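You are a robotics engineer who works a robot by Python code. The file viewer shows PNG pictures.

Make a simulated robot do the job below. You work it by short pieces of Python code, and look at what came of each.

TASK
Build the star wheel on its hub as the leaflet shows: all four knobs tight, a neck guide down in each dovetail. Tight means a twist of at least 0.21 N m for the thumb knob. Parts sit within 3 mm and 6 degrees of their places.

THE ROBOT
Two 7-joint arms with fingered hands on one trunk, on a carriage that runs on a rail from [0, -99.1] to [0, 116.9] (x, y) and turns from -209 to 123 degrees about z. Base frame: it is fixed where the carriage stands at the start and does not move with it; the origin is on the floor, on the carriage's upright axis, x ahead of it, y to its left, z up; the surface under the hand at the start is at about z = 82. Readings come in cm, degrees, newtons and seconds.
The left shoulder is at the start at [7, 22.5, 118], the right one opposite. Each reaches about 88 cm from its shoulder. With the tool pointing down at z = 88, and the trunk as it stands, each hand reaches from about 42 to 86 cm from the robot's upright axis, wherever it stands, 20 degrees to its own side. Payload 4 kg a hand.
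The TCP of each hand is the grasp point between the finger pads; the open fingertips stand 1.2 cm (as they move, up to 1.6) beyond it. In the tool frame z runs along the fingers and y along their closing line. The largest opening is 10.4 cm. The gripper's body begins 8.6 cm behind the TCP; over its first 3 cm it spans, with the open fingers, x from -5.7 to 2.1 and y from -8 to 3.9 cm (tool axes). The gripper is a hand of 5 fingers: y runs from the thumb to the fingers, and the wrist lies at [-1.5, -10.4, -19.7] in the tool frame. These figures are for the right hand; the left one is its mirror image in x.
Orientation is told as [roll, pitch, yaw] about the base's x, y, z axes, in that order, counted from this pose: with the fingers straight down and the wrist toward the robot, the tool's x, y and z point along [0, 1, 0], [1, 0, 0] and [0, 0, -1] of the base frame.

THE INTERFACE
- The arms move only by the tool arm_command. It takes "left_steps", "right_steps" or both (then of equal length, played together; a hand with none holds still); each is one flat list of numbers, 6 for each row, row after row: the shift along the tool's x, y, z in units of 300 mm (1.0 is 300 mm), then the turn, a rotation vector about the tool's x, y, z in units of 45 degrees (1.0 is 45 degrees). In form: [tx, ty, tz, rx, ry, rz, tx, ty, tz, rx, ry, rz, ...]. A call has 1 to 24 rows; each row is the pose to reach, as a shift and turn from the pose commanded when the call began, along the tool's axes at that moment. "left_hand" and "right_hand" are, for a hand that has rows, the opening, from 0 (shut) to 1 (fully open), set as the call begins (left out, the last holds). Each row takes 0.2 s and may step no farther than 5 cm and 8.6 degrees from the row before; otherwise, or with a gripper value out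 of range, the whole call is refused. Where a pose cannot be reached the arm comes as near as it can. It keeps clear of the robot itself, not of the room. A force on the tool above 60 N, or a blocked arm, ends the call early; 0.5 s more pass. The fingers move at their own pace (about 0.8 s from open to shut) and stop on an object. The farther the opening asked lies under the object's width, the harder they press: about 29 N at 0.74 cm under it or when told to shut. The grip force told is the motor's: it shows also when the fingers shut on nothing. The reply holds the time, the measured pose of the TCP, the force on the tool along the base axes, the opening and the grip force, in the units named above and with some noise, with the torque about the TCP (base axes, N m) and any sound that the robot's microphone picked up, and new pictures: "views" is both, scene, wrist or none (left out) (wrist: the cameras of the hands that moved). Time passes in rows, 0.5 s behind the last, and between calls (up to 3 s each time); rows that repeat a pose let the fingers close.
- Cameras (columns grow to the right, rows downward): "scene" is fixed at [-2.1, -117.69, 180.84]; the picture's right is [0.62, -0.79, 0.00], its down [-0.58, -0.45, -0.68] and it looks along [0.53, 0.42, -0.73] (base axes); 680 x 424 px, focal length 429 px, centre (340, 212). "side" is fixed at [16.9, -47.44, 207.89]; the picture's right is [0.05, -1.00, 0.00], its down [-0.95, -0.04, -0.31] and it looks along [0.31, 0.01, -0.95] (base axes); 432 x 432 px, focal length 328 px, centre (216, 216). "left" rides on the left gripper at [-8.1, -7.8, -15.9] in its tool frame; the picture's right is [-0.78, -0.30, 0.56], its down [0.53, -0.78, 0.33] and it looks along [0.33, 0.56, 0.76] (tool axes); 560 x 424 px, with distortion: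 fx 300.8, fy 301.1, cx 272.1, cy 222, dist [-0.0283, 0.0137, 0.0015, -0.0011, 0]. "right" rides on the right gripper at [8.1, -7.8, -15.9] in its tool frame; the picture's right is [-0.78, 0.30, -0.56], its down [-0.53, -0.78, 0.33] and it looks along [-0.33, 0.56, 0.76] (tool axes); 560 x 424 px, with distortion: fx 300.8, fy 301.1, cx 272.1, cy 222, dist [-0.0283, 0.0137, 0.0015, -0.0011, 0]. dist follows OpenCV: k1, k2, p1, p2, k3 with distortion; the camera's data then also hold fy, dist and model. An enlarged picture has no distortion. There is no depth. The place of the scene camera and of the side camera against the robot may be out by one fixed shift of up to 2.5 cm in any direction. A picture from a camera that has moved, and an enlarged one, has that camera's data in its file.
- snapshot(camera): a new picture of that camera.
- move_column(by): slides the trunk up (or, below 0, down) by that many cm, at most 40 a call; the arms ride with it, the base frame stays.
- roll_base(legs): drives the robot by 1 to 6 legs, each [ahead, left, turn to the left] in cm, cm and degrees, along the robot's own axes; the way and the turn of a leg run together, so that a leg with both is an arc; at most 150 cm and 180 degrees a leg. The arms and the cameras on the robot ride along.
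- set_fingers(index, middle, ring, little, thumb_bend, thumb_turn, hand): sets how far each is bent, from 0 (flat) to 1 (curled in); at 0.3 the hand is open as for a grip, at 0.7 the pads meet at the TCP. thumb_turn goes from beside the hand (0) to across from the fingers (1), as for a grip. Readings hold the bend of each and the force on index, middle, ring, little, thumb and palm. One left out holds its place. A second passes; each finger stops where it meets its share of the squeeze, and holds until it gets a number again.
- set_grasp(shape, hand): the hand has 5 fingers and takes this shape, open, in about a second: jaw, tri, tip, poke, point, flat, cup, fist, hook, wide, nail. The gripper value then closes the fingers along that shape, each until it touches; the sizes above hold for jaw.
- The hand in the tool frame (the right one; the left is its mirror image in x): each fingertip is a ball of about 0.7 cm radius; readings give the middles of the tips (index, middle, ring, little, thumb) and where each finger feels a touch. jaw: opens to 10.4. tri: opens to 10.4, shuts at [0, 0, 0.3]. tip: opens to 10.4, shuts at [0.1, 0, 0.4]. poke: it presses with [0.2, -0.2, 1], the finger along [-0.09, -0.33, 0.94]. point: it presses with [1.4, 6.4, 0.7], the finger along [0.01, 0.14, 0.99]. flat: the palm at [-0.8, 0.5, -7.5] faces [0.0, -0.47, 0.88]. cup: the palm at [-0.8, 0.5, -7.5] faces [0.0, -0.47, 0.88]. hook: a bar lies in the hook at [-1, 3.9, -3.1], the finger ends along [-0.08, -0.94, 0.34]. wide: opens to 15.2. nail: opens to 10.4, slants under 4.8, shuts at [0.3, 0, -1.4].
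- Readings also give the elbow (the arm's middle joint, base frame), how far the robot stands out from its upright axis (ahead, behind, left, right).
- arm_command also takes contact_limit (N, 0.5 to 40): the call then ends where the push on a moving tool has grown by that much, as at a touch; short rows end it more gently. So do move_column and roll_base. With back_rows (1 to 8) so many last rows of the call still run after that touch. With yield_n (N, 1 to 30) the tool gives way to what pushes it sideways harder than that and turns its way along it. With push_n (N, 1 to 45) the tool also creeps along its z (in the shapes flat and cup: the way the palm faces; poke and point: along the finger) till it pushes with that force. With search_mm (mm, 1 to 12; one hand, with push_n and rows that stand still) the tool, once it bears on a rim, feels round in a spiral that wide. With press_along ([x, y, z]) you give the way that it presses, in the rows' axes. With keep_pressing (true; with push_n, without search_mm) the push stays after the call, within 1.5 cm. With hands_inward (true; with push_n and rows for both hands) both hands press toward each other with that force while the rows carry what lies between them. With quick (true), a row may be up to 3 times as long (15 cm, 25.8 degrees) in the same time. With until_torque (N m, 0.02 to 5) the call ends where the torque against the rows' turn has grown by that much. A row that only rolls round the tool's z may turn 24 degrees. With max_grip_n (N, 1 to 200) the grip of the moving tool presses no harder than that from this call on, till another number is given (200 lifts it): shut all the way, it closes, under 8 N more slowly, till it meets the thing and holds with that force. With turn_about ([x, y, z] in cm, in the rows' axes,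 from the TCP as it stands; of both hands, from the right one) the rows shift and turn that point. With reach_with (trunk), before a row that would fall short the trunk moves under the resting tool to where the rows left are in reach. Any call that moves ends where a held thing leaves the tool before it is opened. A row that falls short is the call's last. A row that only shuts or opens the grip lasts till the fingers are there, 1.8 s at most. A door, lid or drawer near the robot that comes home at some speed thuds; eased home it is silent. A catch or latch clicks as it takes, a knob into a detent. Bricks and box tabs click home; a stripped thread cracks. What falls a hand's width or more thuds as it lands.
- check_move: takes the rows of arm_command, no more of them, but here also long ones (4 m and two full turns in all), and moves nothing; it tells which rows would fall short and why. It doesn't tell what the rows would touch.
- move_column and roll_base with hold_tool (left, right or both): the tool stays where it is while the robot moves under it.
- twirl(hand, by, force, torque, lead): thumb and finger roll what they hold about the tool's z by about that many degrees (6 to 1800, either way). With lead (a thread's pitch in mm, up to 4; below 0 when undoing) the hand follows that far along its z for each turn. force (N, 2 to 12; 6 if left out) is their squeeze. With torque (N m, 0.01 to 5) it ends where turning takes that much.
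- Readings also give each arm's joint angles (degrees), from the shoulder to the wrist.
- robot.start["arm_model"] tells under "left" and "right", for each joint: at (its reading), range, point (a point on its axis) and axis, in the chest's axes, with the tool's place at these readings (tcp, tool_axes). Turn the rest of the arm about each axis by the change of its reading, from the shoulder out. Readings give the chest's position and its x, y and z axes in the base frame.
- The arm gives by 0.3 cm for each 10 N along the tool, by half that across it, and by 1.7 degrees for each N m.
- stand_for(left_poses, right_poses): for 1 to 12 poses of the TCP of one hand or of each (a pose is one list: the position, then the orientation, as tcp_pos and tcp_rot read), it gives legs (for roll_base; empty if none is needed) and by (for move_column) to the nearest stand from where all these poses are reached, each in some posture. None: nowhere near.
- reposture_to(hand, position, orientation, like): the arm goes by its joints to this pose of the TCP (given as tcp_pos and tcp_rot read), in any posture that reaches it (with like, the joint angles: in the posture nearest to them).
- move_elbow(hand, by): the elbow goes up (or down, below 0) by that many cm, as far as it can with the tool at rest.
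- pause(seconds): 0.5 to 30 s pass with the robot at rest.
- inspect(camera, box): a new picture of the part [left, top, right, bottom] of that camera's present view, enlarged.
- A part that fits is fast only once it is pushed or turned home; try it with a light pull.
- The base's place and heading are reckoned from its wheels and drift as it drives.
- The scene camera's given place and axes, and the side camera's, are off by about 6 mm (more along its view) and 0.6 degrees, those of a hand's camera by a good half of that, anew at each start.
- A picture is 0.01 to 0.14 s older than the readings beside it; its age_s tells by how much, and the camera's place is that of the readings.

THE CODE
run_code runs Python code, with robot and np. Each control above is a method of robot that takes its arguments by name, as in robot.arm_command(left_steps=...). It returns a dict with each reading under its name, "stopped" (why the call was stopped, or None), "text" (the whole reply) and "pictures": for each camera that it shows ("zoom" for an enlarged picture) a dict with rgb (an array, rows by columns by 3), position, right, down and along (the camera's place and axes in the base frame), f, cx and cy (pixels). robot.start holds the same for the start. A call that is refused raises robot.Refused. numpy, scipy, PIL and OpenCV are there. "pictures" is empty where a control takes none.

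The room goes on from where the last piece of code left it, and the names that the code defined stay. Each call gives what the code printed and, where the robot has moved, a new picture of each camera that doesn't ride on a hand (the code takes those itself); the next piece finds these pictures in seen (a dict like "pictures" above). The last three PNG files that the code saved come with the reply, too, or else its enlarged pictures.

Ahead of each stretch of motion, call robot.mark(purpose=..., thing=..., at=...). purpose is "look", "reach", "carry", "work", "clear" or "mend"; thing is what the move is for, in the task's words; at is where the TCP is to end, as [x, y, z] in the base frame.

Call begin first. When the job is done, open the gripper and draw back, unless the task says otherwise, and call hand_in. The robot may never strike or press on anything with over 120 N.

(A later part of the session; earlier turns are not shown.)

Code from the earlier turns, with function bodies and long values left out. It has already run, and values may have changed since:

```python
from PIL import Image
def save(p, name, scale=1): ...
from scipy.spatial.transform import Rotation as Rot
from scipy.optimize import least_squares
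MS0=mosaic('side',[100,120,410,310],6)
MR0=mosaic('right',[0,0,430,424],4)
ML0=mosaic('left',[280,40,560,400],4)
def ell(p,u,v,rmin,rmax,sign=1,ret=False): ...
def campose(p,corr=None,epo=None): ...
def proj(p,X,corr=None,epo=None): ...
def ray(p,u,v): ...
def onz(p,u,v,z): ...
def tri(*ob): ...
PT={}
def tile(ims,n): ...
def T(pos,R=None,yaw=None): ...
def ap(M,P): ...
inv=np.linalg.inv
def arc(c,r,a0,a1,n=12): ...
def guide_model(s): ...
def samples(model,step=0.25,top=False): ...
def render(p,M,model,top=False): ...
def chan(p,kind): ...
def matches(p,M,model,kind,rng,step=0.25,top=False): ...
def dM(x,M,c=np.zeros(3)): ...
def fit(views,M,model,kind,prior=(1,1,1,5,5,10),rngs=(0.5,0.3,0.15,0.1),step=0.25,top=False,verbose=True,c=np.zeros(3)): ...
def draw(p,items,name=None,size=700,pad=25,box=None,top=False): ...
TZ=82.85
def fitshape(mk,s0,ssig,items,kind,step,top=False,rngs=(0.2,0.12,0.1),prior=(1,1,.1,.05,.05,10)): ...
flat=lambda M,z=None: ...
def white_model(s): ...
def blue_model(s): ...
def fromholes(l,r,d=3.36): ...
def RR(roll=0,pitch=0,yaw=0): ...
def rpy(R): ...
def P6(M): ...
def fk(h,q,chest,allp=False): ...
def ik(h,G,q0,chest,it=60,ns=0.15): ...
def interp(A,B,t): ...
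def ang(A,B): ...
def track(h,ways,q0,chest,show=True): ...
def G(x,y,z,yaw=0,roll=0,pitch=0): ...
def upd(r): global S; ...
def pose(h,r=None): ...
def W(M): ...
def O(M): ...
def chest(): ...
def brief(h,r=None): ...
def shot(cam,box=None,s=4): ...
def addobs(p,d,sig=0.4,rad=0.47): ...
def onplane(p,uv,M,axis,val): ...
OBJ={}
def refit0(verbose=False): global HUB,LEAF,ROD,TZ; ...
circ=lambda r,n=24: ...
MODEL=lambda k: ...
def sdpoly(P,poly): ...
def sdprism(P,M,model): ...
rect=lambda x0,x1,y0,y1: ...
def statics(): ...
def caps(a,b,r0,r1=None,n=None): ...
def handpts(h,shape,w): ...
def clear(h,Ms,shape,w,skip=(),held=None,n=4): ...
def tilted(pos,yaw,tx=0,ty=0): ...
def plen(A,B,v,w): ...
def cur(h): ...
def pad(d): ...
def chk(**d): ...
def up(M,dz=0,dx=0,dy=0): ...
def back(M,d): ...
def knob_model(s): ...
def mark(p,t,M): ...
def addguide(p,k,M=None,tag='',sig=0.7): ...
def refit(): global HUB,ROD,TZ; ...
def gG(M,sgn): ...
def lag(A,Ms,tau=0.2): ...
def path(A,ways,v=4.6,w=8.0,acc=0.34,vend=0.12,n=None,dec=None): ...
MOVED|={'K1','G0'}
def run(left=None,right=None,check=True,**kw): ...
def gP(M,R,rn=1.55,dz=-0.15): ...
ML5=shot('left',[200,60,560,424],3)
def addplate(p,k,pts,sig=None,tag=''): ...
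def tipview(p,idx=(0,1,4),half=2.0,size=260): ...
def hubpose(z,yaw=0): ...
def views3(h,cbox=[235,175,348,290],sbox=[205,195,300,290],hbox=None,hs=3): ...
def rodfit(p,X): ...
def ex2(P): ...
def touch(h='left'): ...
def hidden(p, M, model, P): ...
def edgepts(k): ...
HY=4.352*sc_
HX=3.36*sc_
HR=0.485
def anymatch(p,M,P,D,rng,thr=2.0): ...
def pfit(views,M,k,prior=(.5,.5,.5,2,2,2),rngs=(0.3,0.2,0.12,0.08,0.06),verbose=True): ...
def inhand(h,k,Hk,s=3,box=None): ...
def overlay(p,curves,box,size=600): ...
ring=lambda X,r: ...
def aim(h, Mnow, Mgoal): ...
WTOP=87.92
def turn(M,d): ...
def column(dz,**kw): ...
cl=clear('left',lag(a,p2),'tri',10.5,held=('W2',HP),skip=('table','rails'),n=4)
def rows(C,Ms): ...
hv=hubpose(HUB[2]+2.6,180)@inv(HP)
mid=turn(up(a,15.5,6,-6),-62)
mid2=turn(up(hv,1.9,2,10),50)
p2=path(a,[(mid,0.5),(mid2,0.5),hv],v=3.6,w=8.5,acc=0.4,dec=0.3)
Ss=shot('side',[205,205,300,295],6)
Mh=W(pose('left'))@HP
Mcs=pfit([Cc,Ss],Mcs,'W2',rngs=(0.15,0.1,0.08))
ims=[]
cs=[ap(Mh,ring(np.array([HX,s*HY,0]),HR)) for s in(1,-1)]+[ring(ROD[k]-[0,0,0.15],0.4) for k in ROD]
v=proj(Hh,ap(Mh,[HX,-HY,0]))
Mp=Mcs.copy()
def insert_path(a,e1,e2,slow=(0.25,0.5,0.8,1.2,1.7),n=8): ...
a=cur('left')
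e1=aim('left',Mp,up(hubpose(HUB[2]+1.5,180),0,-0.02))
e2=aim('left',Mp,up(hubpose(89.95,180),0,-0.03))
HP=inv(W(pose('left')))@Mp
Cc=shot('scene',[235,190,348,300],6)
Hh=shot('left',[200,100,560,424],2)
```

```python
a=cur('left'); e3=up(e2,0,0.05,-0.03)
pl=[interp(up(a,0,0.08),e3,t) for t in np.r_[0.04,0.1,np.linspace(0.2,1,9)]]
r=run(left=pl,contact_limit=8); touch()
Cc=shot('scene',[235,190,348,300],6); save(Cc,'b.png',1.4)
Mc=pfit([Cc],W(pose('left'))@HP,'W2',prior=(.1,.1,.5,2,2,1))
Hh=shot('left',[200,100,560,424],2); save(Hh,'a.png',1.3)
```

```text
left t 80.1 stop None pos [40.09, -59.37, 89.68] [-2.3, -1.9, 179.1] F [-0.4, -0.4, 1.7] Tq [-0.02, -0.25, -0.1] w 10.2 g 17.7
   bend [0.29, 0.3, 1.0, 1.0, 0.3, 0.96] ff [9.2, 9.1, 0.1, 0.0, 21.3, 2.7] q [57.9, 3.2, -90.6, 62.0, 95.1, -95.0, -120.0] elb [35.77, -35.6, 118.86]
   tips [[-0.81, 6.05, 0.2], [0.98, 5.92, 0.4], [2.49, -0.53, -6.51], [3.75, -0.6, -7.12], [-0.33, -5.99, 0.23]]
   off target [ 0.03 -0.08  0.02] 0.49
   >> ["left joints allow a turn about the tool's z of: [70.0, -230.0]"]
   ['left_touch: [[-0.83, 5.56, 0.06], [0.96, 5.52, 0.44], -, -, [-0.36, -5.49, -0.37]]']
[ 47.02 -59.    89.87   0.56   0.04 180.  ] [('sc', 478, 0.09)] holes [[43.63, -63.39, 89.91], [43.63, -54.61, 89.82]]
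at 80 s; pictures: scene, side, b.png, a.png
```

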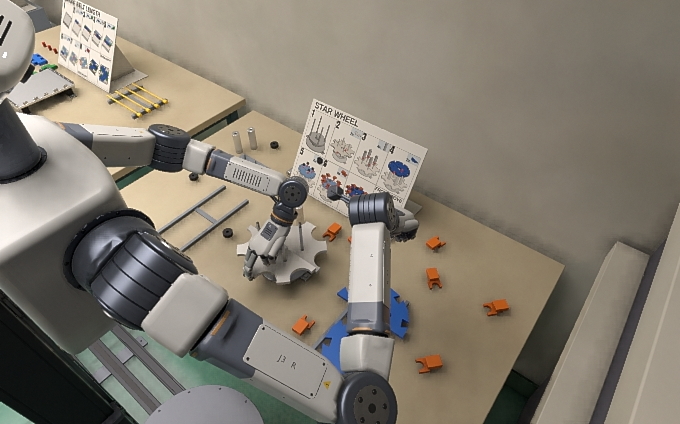

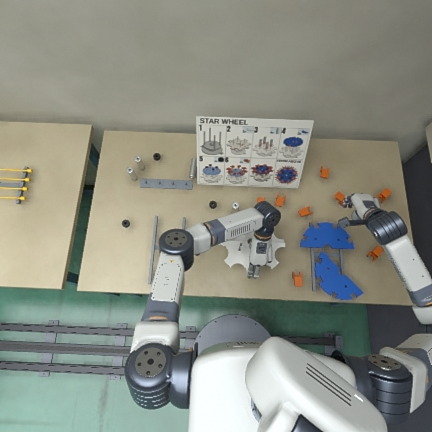

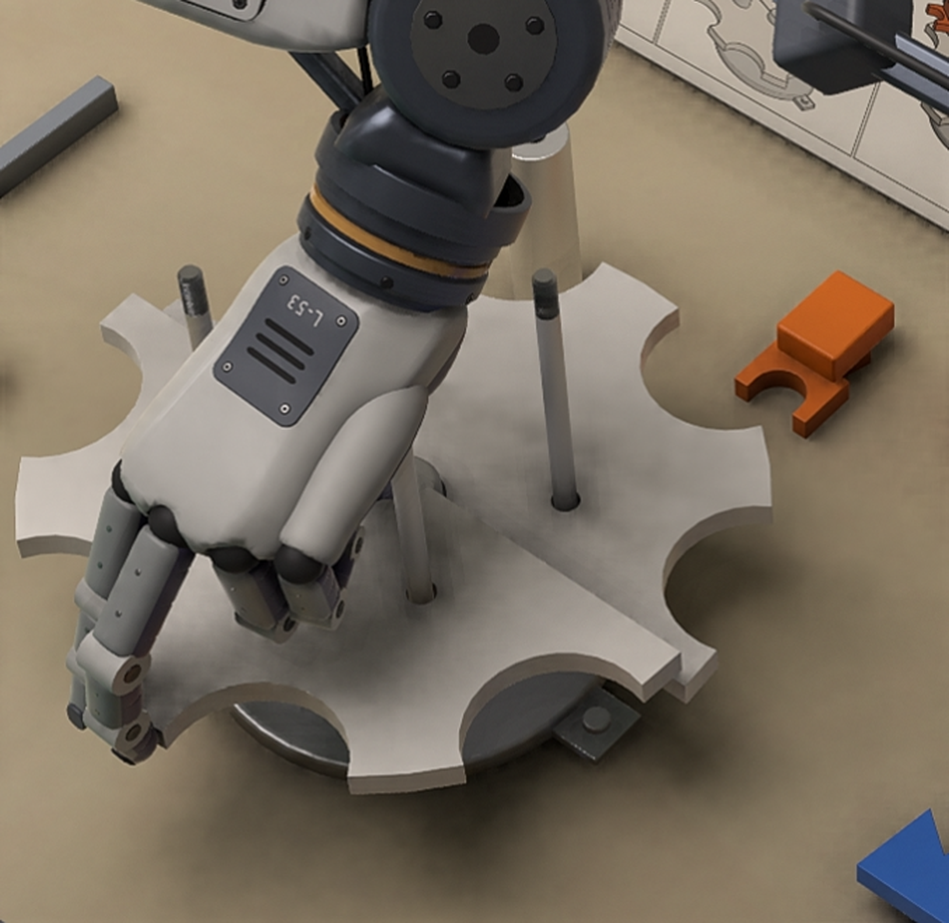

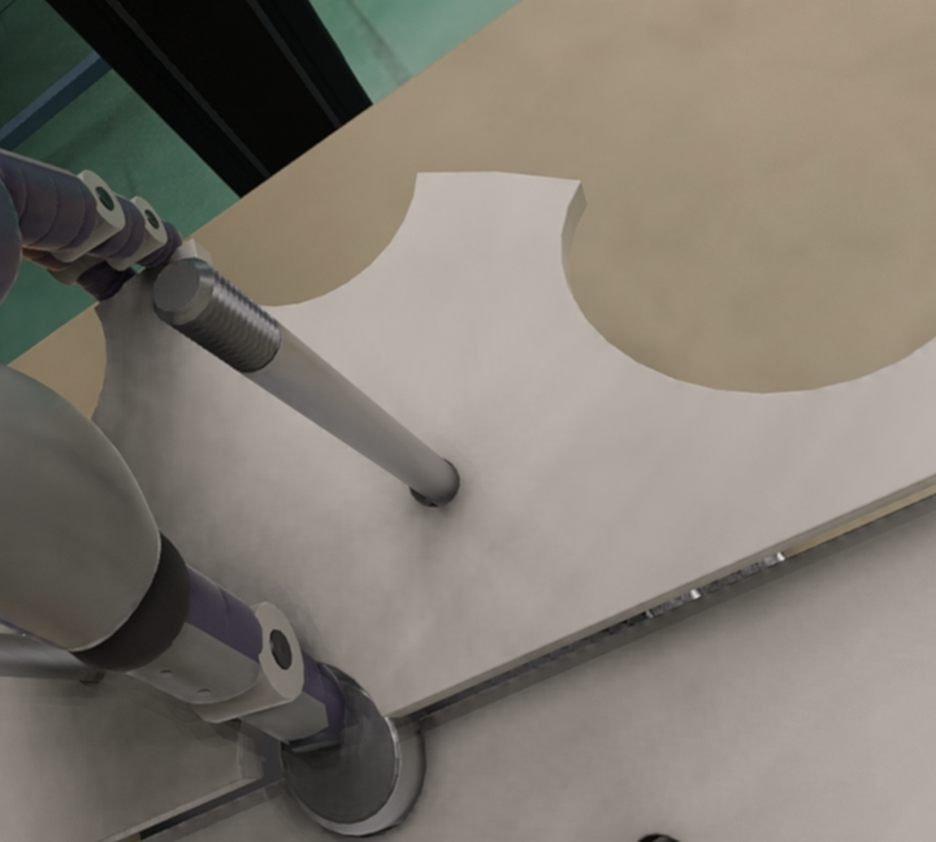

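```python
mark('clear','near white half plate',up(cur('left'),12))
r=upd(robot.set_fingers(index=0.22,middle=0.24,thumb_bend=0.22,thumb_turn=0.975,hand='left')); brief('left')
Hh=shot('left',[200,100,560,424],2); save(Hh,'a.png',1.3)
Cc=shot('scene',[235,190,348,300],6); save(Cc,'b.png',1.4)
Mc=pfit([Cc],hubpose(WTOP,180),'W2',prior=(.1,.1,.5,2,2,1),rngs=(0.5,0.3,0.2,0.1,0.06))
```

```text
left t 81.2 stop None pos [40.06, -59.39, 89.64] [-2.5, -2.1, 179.0] F [-0.8, -1.0, 2.9] Tq [-0.03, -0.2, -0.07] w 12.19 g 1.4
   bend [0.22, 0.24, 1.0, 1.0, 0.15, 0.96] ff [0.0, 0.1, 0.1, 0.0, 0.0, 2.6] q [57.9, 3.3, -90.6, 62.2, 95.0, -95.0, -120.0] elb [35.77, -35.6, 118.86]
   tips [[-0.78, 7.04, -0.26], [1.06, 6.84, 0.24], [2.49, -0.53, -6.51], [3.75, -0.6, -7.12], [-0.36, -6.72, -0.13]]
[  47.06  -58.9    87.92   -0.05   -0.04 -179.93] [('sc', 490, 0.1)] holes [[43.68, -63.3, 87.92], [43.67, -54.51, 87.93]]
at 81 s; pictures: scene, side, a.png, b.png
```

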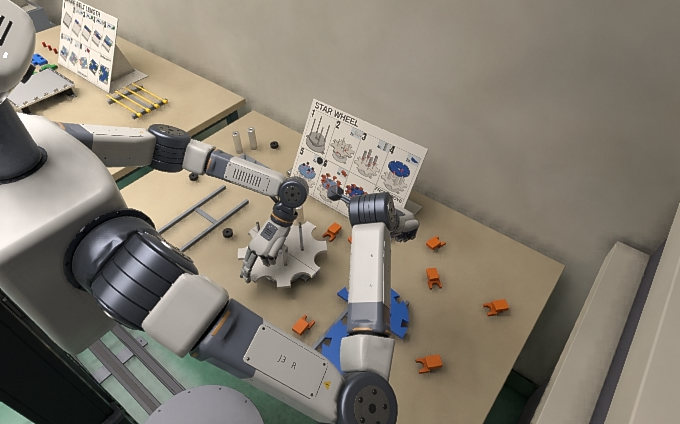

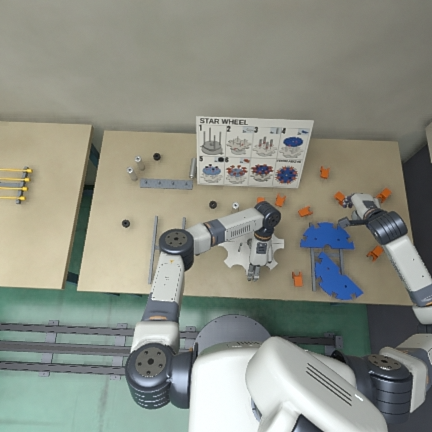

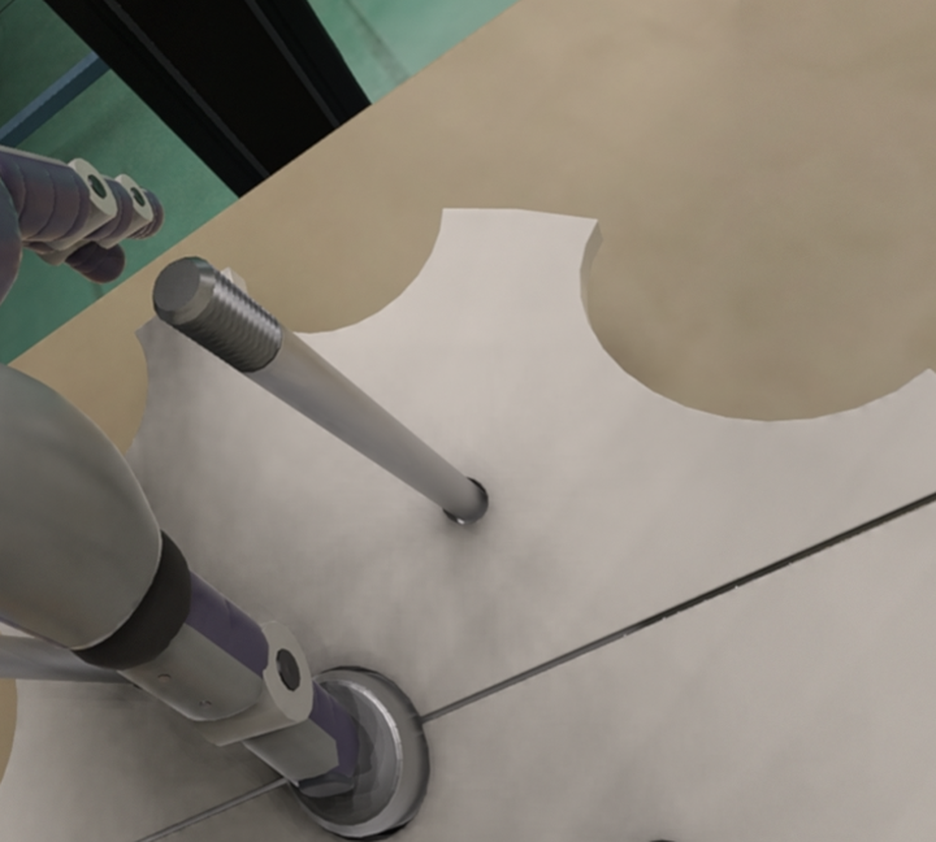

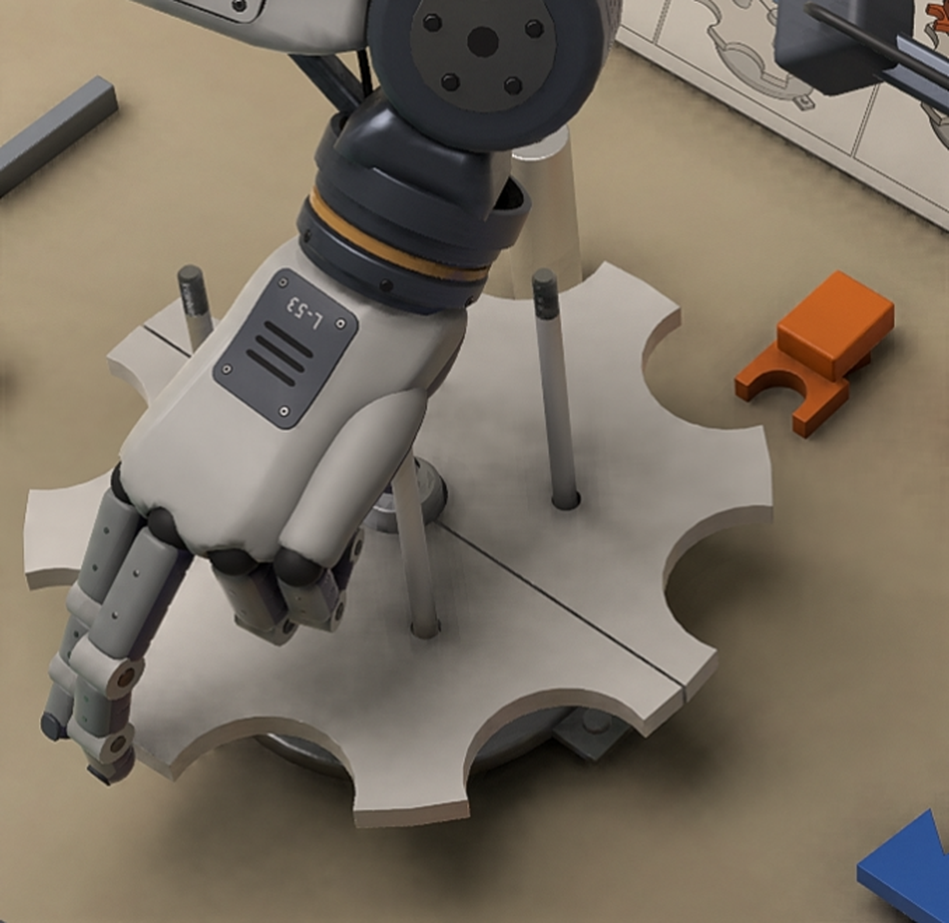

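```python
OBJ['W2']=T([47.04,-58.93,WTOP],yaw=180.05); OBJ['W1']=T([47.08,-58.93,WTOP],yaw=0)
p=shot('left',None,1.5); save(p,'a.png')
# cylinder fit: silhouette lines from hand-picked edge points
def cylfit(obs_,X0,d0,R=1.262,prior=None):
    # obs_: list of (picture, uv) on the two straight outlines
    def res(x):
        X=X0+x[:3]; d=d0+x[3:]; d=d/np.linalg.norm(d); r=[]
        for p,uv in obs_:
            t,v=ray(p,*uv); n=np.cross(v,d); r.append((abs((X-t)@n)/np.linalg.norm(n)-R)/0.02)
        return np.r_[r,x[:3]/(prior[0] if prior else 0.3),x[3:]/(prior[1] if prior else 0.1)]
    s=least_squares(res,np.zeros(6),loss='soft_l1'); d=d0+s.x[3:]; return X0+s.x[:3],d/np.linalg.norm(d),np.abs(s.fun[:-6]).mean()*0.02
def cyledges(p,X,d,ts,R=1.262,rng=0.35,thr=1.0):
    t=campose(p)[1]; P=[];D=[]
    for s in ts:
        C=X+s*d; v=C-t; v=v-(v@d)*d; L=np.linalg.norm(v); v/=L; n=np.cross(v,d)
        for sg in(1,-1): P.append(C+R*(sg*n*np.sqrt(1-(R/L)**2)-v*R/L)); D.append(d)
    ppc=p['f']/np.linalg.norm(X-t); i,q,n=anymatch(p,np.eye(4),np.array(P),np.array(D),max(2,rng*ppc),thr); return [(p,uv) for uv in q]
X=PT['S4e'].copy(); d=np.array([1,-0.06,0.])
for rng in(0.4,0.2,0.1):
    o=sum([cyledges(p,X,d/np.linalg.norm(d),np.arange(0.5,8,0.4),rng=rng) for p in(MS0,MR0,ML0,ML5)],[]); X,d,e=cylfit(o,PT['S4e'],d,prior=(0.03,np.array([.1,.1,.003]))); print(X,d,e,len(o))
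S4X,S4d=X,d
print('leaf',LEAF,onz(ML0,933,111,TZ+0.35),onz(ML0,1060,194,TZ+0.35),tri((ML5,(358,183)),(MS0,(585,386))),PT['leafTR'])
cs=[np.array([X+s*d+1.262*(np.cos(q)*np.cross(d,[0,0,1])+np.sin(q)*np.array([0,0,1])) for q in np.linspace(0,6.28,30)]) for s in(0,8.42)]
Image.fromarray(np.hstack([overlay(ML5,cs,[120,0,380,260],500),overlay(MS0,cs,[480,200,650,370],500),overlay(ML0,cs,[900,140,1120,360],500)])).save('b.png')
```

```text
[ 75.004 -34.534  83.234] [ 0.997 -0.073 -0.002] 0.042562992691937106 131
[ 75.003 -34.54   83.225] [ 0.997 -0.072 -0.003] 0.040216504178820146 132
[ 75.003 -34.54   83.23 ] [ 0.997 -0.072 -0.004] 0.03984050291609061 132
leaf [ 72.274 -37.045  82.629] [ 91.265 -36.941  82.464] [ 84.544 -36.993  82.464] (array([ 72.299, -37.048,  82.573]), array([0.004, 0.004])) [ 87.221 -78.913 108.618]
at 81 s; pictures: a.png, b.png
```

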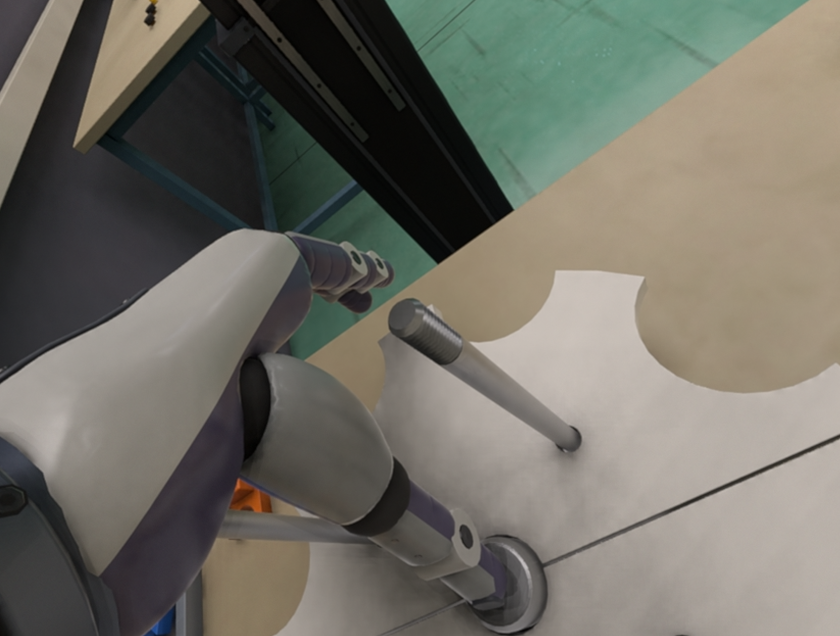

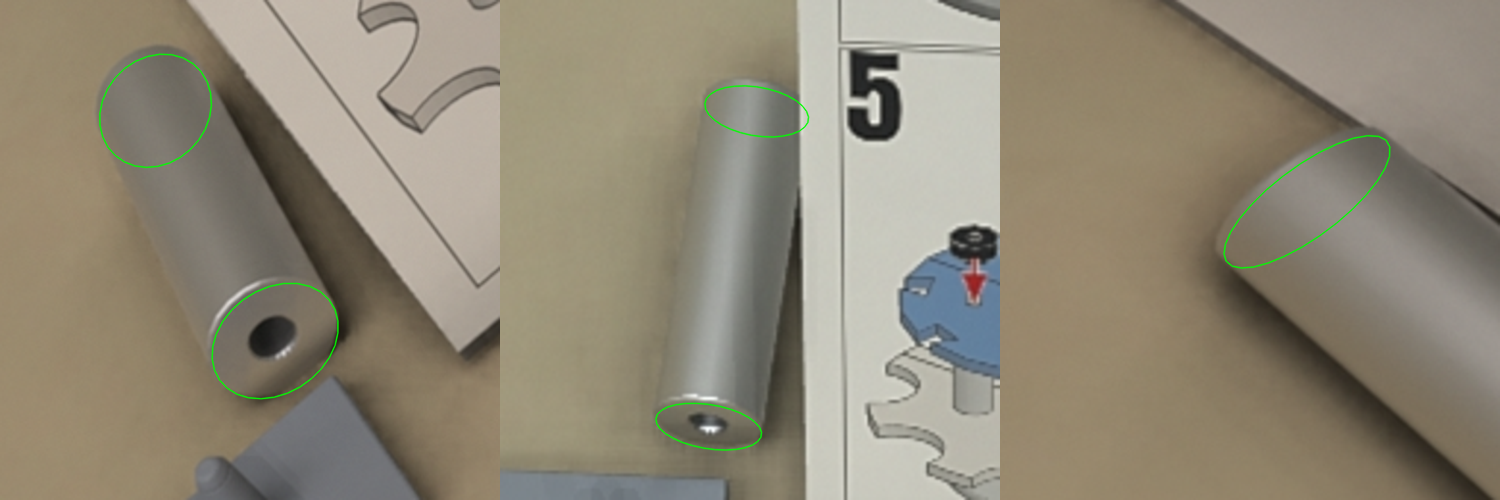

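```python
print('rear bench',onz(p,75,147,82.1),onz(p,205,8,82.1))
for q,k in((ML0,'S2'),(ML0,'S3'),(MR0,'S1'),(MS0,'S1')):
    X=PT[k]; a=np.linspace(0,2*np.pi,40,endpoint=False); P=X+1.3*np.c_[np.cos(a),np.sin(a),0*a]; D=np.c_[-np.sin(a),np.cos(a),0*a]
    i,uv,n=anymatch(q,np.eye(4),P,D,4); rr=[np.linalg.norm((onz(q,*u,X[2])-X)[:2]) for u in uv]; print(k,np.percentile(rr,[25,50,75]).round(3))
X=PT['S4e'].copy(); d=np.array([1,-0.07,0.])
for R_ in(1.3,1.33):
    o=sum([cyledges(q,X,d/np.linalg.norm(d),np.arange(0.5,8,0.4),R=R_,rng=0.2) for q in(MS0,MR0,ML0,ML5)],[]); X,d,e=cylfit(o,PT['S4e'],d,R=R_,prior=(0.03,np.array([.1,.1,.003]))); print(R_,X,d,e,len(o))
SR=1.31; SL=8.48; SM=[(circ(SR),0,SL)]; S4X=np.r_[PT['S4e'][:2],TZ+SR]; S4az=np.degrees(np.arctan2(d[1],d[0]))
OBJ['S4']=T(S4X,(Rot.from_euler('z',S4az,degrees=True)*Rot.from_euler('y',90,degrees=True)).as_matrix())
def gS4(s,lean,tilt,rs=0.2):
    # lean: about the spacer's axis, wrist toward +y; tilt: about the closing line, wrist toward +x
    R=(Rot.from_euler('z',S4az,degrees=True)*Rot.from_euler('x',-lean,degrees=True)*Rot.from_euler('y',tilt,degrees=True)).as_matrix()@RR(0,0,-90)
    return T(ap(OBJ['S4'],[0,0,s]),R)@T([0,0,-0.35-rs])
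for s in(5,6,6.8):
    for lean in(8,14):
        for tilt in(0,8):
            g=gS4(s,lean,tilt); print(s,lean,tilt,ap(g,[1.5,-10.4,-19.7]).round(1),clear('left',g,'tri',3.6,skip=('S4',),n=3))
```

```text
rear bench [ -79.293 -127.694   82.1  ] [-73.632 -77.811  82.1  ]
S2 [1.241 1.251 1.266]
S3 [1.23  1.255 1.287]
S1 [1.3   1.31  1.317]
S1 [1.21  1.236 1.29 ]
1.3 [ 75.005 -34.512  83.271] [ 0.997 -0.077 -0.002] 0.024297373712839077 132
1.33 [ 75.005 -34.513  83.306] [ 0.997 -0.078 -0.004] 0.03421418169001892 132
5 8 0 [ 82.5 -22.  102. ] [(-0.35, 'leaf', 0, [-0.5, 2.3, -8.6]), (0.51, 'table', 0, [0.0, -2.5, 0.2]), (0.79, 'leafbase', 0, [-0.7, 2.5, 0.4])]
5 8 8 [ 85.3 -22.3 101.6] [(0.44, 'leaf', 0, [-0.5, 2.3, -8.6]), (0.51, 'table', 0, [0.0, -2.5, 0.2]), (0.65, 'leafbase', 0, [1.0, 2.5, 0.4])]
5 14 0 [ 82.7 -20.1 100.6] [(0.25, 'table', 0, [0.0, -2.5, 0.2]), (0.54, 'leaf', 0, [-0.5, 2.3, -8.6]), (1.04, 'leafbase', 0, [-0.7, 2.5, 0.4])]
5 14 8 [ 85.4 -20.4 100.2] [(0.24, 'table', 0, [0.0, -2.5, 0.2]), (0.9, 'leafbase', 0, [1.0, 2.5, 0.4]), (1.07, 'leaf', 0, [-0.5, 2.3, -8.6])]
6 8 0 [ 83.5 -22.1 102. ] [(0.23, 'leaf', 0, [-0.5, 2.3, -8.6]), (0.51, 'table', 0, [0.0, -2.5, 0.2]), (0.79, 'leafbase', 0, [-0.7, 2.5, 0.4])]
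6 8 8 [ 86.3 -22.3 101.6] [(0.51, 'table', 0, [0.0, -2.5, 0.2]), (0.65, 'leafbase', 0, [1.0, 2.5, 0.4]), (1.2, 'leaf', 0, [-0.5, 2.3, -8.6])]
6 14 0 [ 83.7 -20.2 100.6] [(0.25, 'table', 0, [0.0, -2.5, 0.2]), (0.92, 'leaf', 0, [-0.5, 2.3, -8.6]), (1.04, 'leafbase', 0, [-0.7, 2.5, 0.4])]
6 14 8 [ 86.4 -20.5 100.2] [(0.24, 'table', 0, [0.0, -2.5, 0.2]), (0.9, 'leafbase', 0, [1.0, 2.5, 0.4]), (1.68, 'leaf', 0, [-0.5, 2.3, -8.6])]
6.8 8 0 [ 84.3 -22.1 102. ] [(0.51, 'table', 0, [0.0, -2.5, 0.2]), (0.79, 'leafbase', 0, [-0.7, 2.5, 0.4]), (0.82, 'leaf', 0, [-0.5, 2.3, -8.6])]
6.8 8 8 [ 87.1 -22.4 101.6] [(0.51, 'table', 0, [0.0, -2.5, 0.2]), (0.65, 'leafbase', 0, [1.0, 2.5, 0.4]), (1.85, 'leaf', 0, [-0.5, 2.3, -8.6])]
6.8 14 0 [ 84.4 -20.3 100.6] [(0.25, 'table', 0, [0.0, -2.5, 0.2]), (1.04, 'leafbase', 0, [-0.7, 2.5, 0.4]), (1.37, 'leaf', 0, [-0.5, 2.3, -8.6])]
6.8 14 8 [ 87.2 -20.6 100.2] [(0.24, 'table', 0, [0.0, -2.5, 0.2]), (0.9, 'leafbase', 0, [1.0, 2.5, 0.4]), (2.24, 'leaf', 0, [-0.5, 2.3, -8.6])]
at 81 s; pictures: none, as the robot has not moved
```

```python
SR=1.28; SM=[(circ(SR),0,SL)]; S4X[2]=TZ+SR; OBJ['S4'][2,3]=TZ+SR
for k in('S1','S2','S3'): OBJ[k]=T([*PT[k][:2],PT[k][2]-SL])
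def gS(k,yaw): return OBJ[k]@T([0,0,SL-1.1],RR(0,0,yaw))@T([0,0.08,0])
gS1=gS('S1',-66); a=cur('left')
m1=turn(up(a,14.5,8,3),45)
pl=path(a,[(up(a,13.5),5),(m1,0.5),(up(gS1,13),0.5),up(gS1,4.5)],w=8.4,dec=0.25)
print(len(pl),clear('left',lag(a,pl)[3:],'tri',12.4,skip=('table',),n=4),clear('left',gS1,'tri',4,skip=('S1',)))
mark('reach','spacer beside the wheel',gS1)
r=run(left=pl)
p=shot('left',[230,160,450,380],3); save(p,'a.png')
u=proj(p,PT['S1']); e,ax,rs=ell(p,*u,6,35,1,True); Xs=onz(p,*e,PT['S1'][2]); print(Xs,PT['S1'],ax,rs)
```

```text
20 [(1.63, 'rodNR', 0, [3.8, -1.0, -10.2]), (2.36, 'hub', 0, [0.0, -6.9, 0.2]), (2.92, 'rodNL', 0, [-0.3, -4.2, -7.4]), (2.94, 'rodFL', 9, [0.0, -6.9, 0.2])] [(1.94, 'W1', 0, [-0.7, 2.7, 0.4]), (6.27, 'table', 0, [-0.7, 2.7, 0.4]), (7.05, 'K2', 0, [0.0, -2.7, 0.2]), (7.08, 'rodFL', 0, [-8.8, -8.6, -17.3])]
left t 85.7 stop None pos [60.98, -52.83, 93.62] [-0.2, -0.1, -65.9] F [0.3, -0.3, -0.1] Tq [-0.03, 0.01, -0.02] w 12.15 g 0.1
   bend [0.22, 0.24, 1.0, 1.0, 0.15, 0.96] ff [0.1, 0.0, 0.0, 0.1, 0.0, 0.0] q [58.3, 25.7, -78.0, 69.5, 83.0, -44.5, -31.4] elb [34.53, -22.23, 121.01]
   tips [[-0.78, 7.04, -0.26], [1.06, 6.84, 0.24], [2.49, -0.53, -6.51], [3.75, -0.6, -7.12], [-0.4, -6.65, -0.04]]
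   off target [ 0.18  0.14 -0.34] 0.23
   >> ["left joints allow a turn about the tool's z of: [60.0, -160.0]"]
[ 60.829 -52.922  90.559] [ 60.765 -52.803  90.559] [19.765 16.632] 0.09938525316388866
at 86 s; pictures: scene, side, a.png
```

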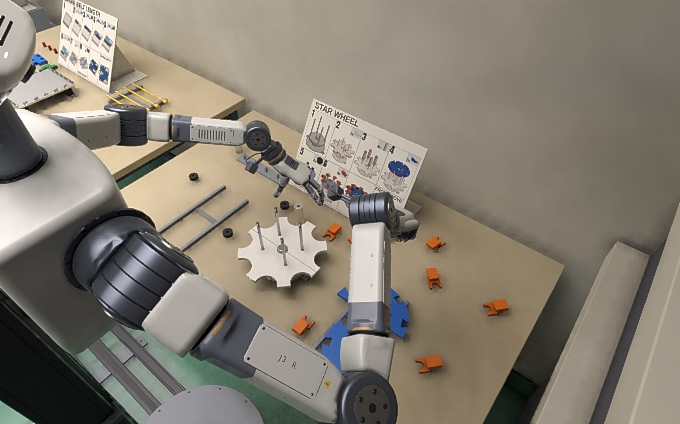

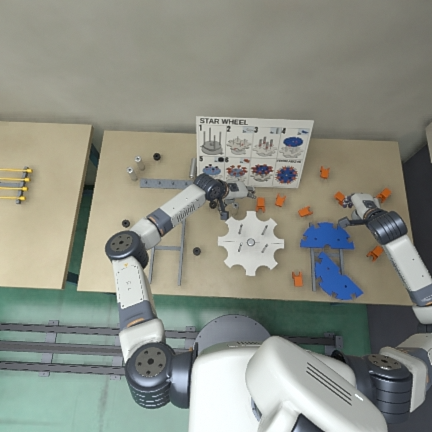

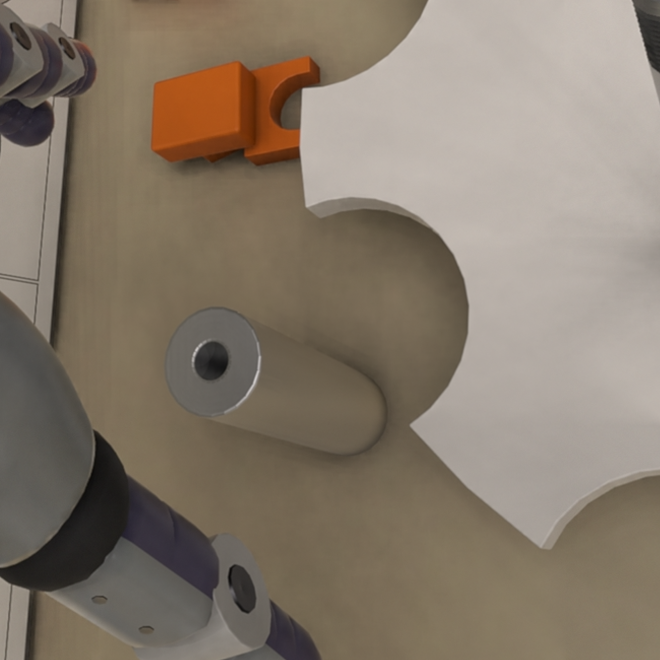

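```python
def grabS(k,Xs,yaw,rod,yaw2=None,via=None):
    g=T([Xs[0],Xs[1],Xs[2]-1.1],RR(0,0,yaw))
    r=run(left=path(cur('left'),[(up(g,2.5),0.5),g],v=1.5,dec=0.2),lw=0.39,quiet=True)
    assert np.linalg.norm(r['left_contact_force'])<3 and not r['stopped']
    r=run(left=[cur('left')],lw=0,max_grip_n=13,check=False); touch()
    assert 1.8<r['left_gripper_width']<2.9
    MOVED.add(k); return inv(W(pose('left')))@T([Xs[0],Xs[1],Xs[2]-SL])
HS=grabS('S1',Xs,-66,'FR')
a=cur('left'); hv=T([*ROD['FR'][:2],HUB[2]+1.2])@inv(HS); hv[:3,:3]=RR(0,0,-66)
pl=path(a,[(up(a,hv[2,3]-a[2,3]+1.0),5),hv],v=4,acc=0.25,dec=0.2); cl=clear('left',lag(a,pl),'tri',2.5,held=('S1',HS),skip=('table',)); print(len(pl),cl)
mark('carry','spacer',up(hv,WTOP-HUB[2]-1.2))
if cl[0][0]>0.6:
    r=run(left=pl); touch()
    Hh=shot('left',[230,160,450,380],3); Cc=shot('scene',[250,165,330,250],6); Ss=shot('side',[230,195,302,267],6); save(Hh,'a.png'); save(Cc,'b.png',1.6); save(Ss,'c.png',1.6)
```

```text
>> ["left joints allow a turn about the tool's z of: [40.0, -150.0]"]
left t 88.9 stop None pos [60.6, -53.11, 89.65] [-0.2, -0.1, -65.9] F [0.1, 0.1, 0.8] Tq [-0.01, -0.01, 0.0] w 1.78 g 6.0
   bend [0.65, 0.63, 0.95, 0.96, 0.62, 1.0] ff [1.3, 0.4, 0.1, 0.0, 1.7, 0.0] q [54.9, 22.8, -77.5, 63.6, 83.6, -41.7, -36.4] elb [34.03, -23.85, 118.92]
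   tips [[-0.88, 1.18, 0.52], [0.89, 1.7, 0.41], [2.52, -0.71, -5.47], [3.57, -0.85, -6.26], [-0.04, -1.92, 0.36]]
   off target [-0.15 -0.05  0.13] 0.15
   >> ["left joints allow a turn about the tool's z of: [40.0, -150.0]"]
   ['left_touch: [[-0.55, 0.69, 0.37], [0.73, 1.03, 0.5], -, -, [0.22, -1.35, 0.29]]']
Traceback (most recent call last):
  File "code62", line 9, in <module>
    HS=grabS('S1',Xs,-66,'FR')
  File "code62", line 7, in grabS
    assert 1.8<r['left_gripper_width']<2.9
           ^^^^^^^^^^^^^^^^^^^^^^^^^^^^^^^
AssertionError
at 89 s; pictures: scene, side
```

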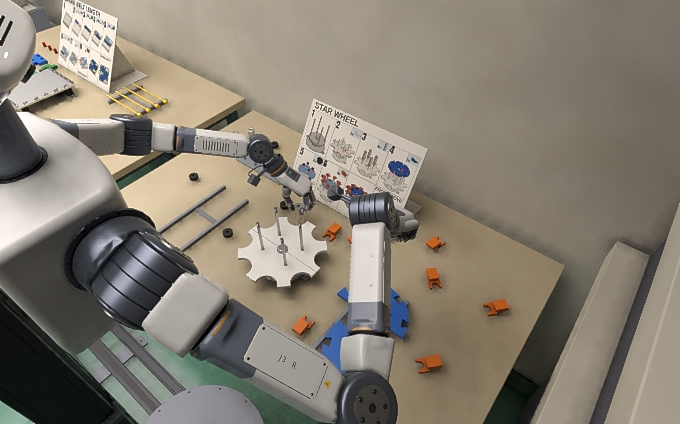

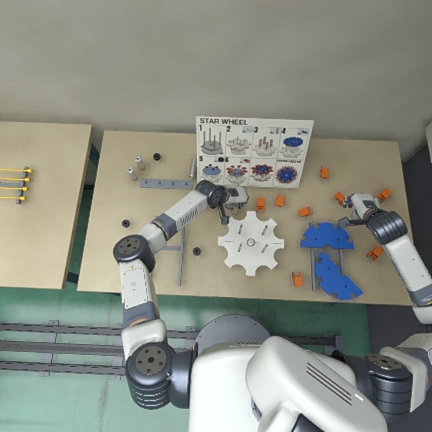

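```python
r=upd(robot.pause(seconds=0.5)); brief('left'); touch()
Hh=shot('left',[230,160,450,380],3); Cc=shot('scene',[260,170,340,240],6); save(Hh,'a.png'); save(Cc,'b.png',2)
```

```text
left t 89.4 stop None pos [60.61, -53.09, 89.63] [-0.2, -0.1, -65.9] F [-0.7, 0.0, 0.3] Tq [-0.01, -0.04, 0.02] w 1.68 g 9.6
   bend [0.66, 0.63, 0.98, 1.0, 0.63, 1.0] ff [3.5, 4.1, 0.0, 0.1, 7.4, 0.0] q [54.9, 22.8, -77.5, 63.6, 83.6, -41.7, -36.4] elb [34.03, -23.85, 118.92]
   tips [[-0.83, 1.32, 0.41], [0.92, 1.59, 0.37], [2.49, -0.67, -5.94], [3.55, -0.68, -6.68], [0.08, -1.65, 0.3]]
   ['left_touch: [[-0.63, 0.87, 0.35], [0.79, 1.1, 0.39], -, -, [0.06, -1.19, 0.25]]']
at 89 s; pictures: scene, side, a.png, b.png
```

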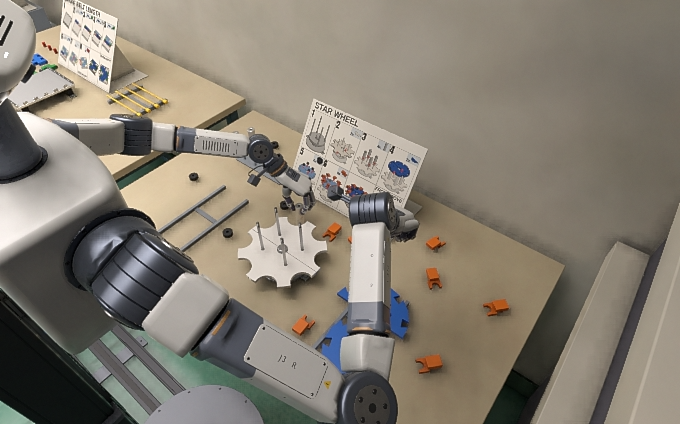

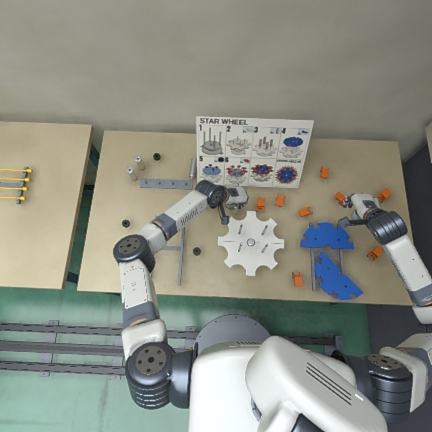

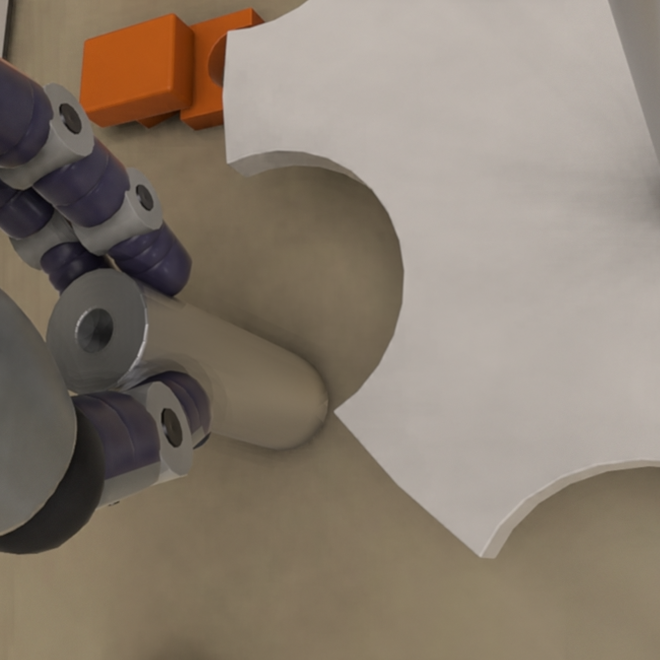

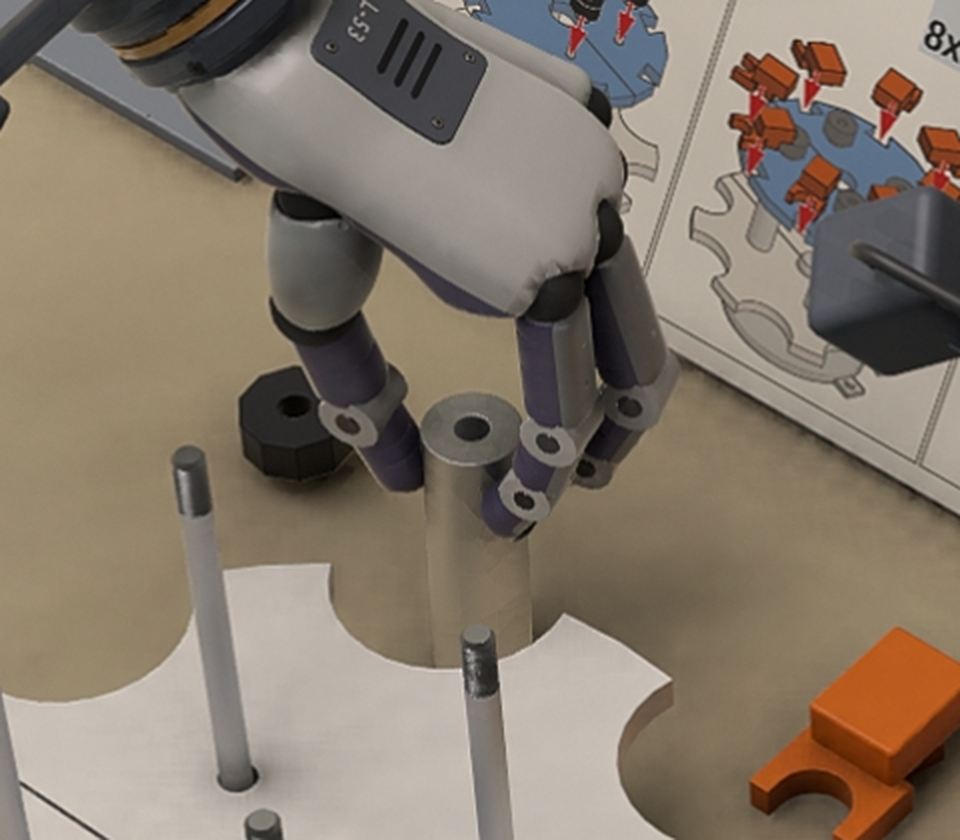

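```python
MOVED.add('S1'); Hm=W(pose('left')); HS=inv(Hm)@T(np.r_[ap(Hm,[0.15,0,0])[:2],PT['S1'][2]-SL])
def carryS(k,HS,rod,R,cbox,sbox,vias=None):
    a=cur('left'); hv=T([0,0,0],R); hv[:3,3]=np.r_[ROD[rod][:2],HUB[2]+1.3]-R@HS[:3,3]
    pl=path(a,(vias(a,hv) if vias else [(up(a,hv[2,3]-a[2,3]+1.0),5)])+[hv],v=4.2,acc=0.25,dec=0.2); cl=clear('left',lag(a,pl),'tri',2.5,held=(k,HS),skip=('table','pegs')); print(len(pl),cl)
    mark('carry','spacer',up(hv,WTOP-HUB[2]-1.3))
    assert cl[0][0]>0.6
    r=run(left=pl); touch()
    return lookS(cbox,sbox)
def lookS(cbox,sbox):
    Hh=shot('left',[230,160,450,380],3); Cc=shot('scene',cbox,6); Ss=shot('side',sbox,6); save(Hh,'a.png'); save(Cc,'b.png',1.6); save(Ss,'c.png',1.6); return Hh,Cc,Ss
Hh,Cc,Ss=carryS('S1',HS,'FR',RR(0,0,-66),[255,170,335,245],[230,195,302,267])
```

```text
12 [(1.36, 'rodFR', 23, [-0.9, 0.6, 7.6]), (2.22, 'W1', 0, [-0.7, 2.0, 0.4]), (4.79, 'rodFL', 18, [-0.1, -1.2, 7.5]), (5.36, 'rodNR', 27, [-1.0, -0.4, 7.6])]
left t 92.2 stop None pos [50.33, -63.73, 107.92] [0.1, 0.2, -65.8] F [0.0, 0.1, -1.3] Tq [-0.02, 0.01, -0.01] w 1.69 g 13.1
   bend [0.67, 0.64, 1.0, 1.0, 0.63, 1.0] ff [4.7, 6.2, 0.0, 0.0, 10.4, 0.0] q [69.1, 24.1, -80.6, 100.9, 64.8, -57.8, 11.0] elb [37.22, -23.11, 126.1]
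   tips [[-0.86, 1.2, 0.39], [0.93, 1.65, 0.37], [2.5, -0.38, -6.61], [3.72, -0.52, -7.03], [0.08, -1.65, 0.3]]
   off target [ 0.07 -0.16 -0.11] 0.23
   >> ["left joints allow a turn about the tool's z of: [170.0, -160.0]"]
   ['left_touch: [[-0.63, 0.75, 0.4], [0.77, 1.07, 0.26], -, -, [0.1, -1.23, 0.28]]']
at 92 s; pictures: scene, side, a.png, b.png, c.png
```

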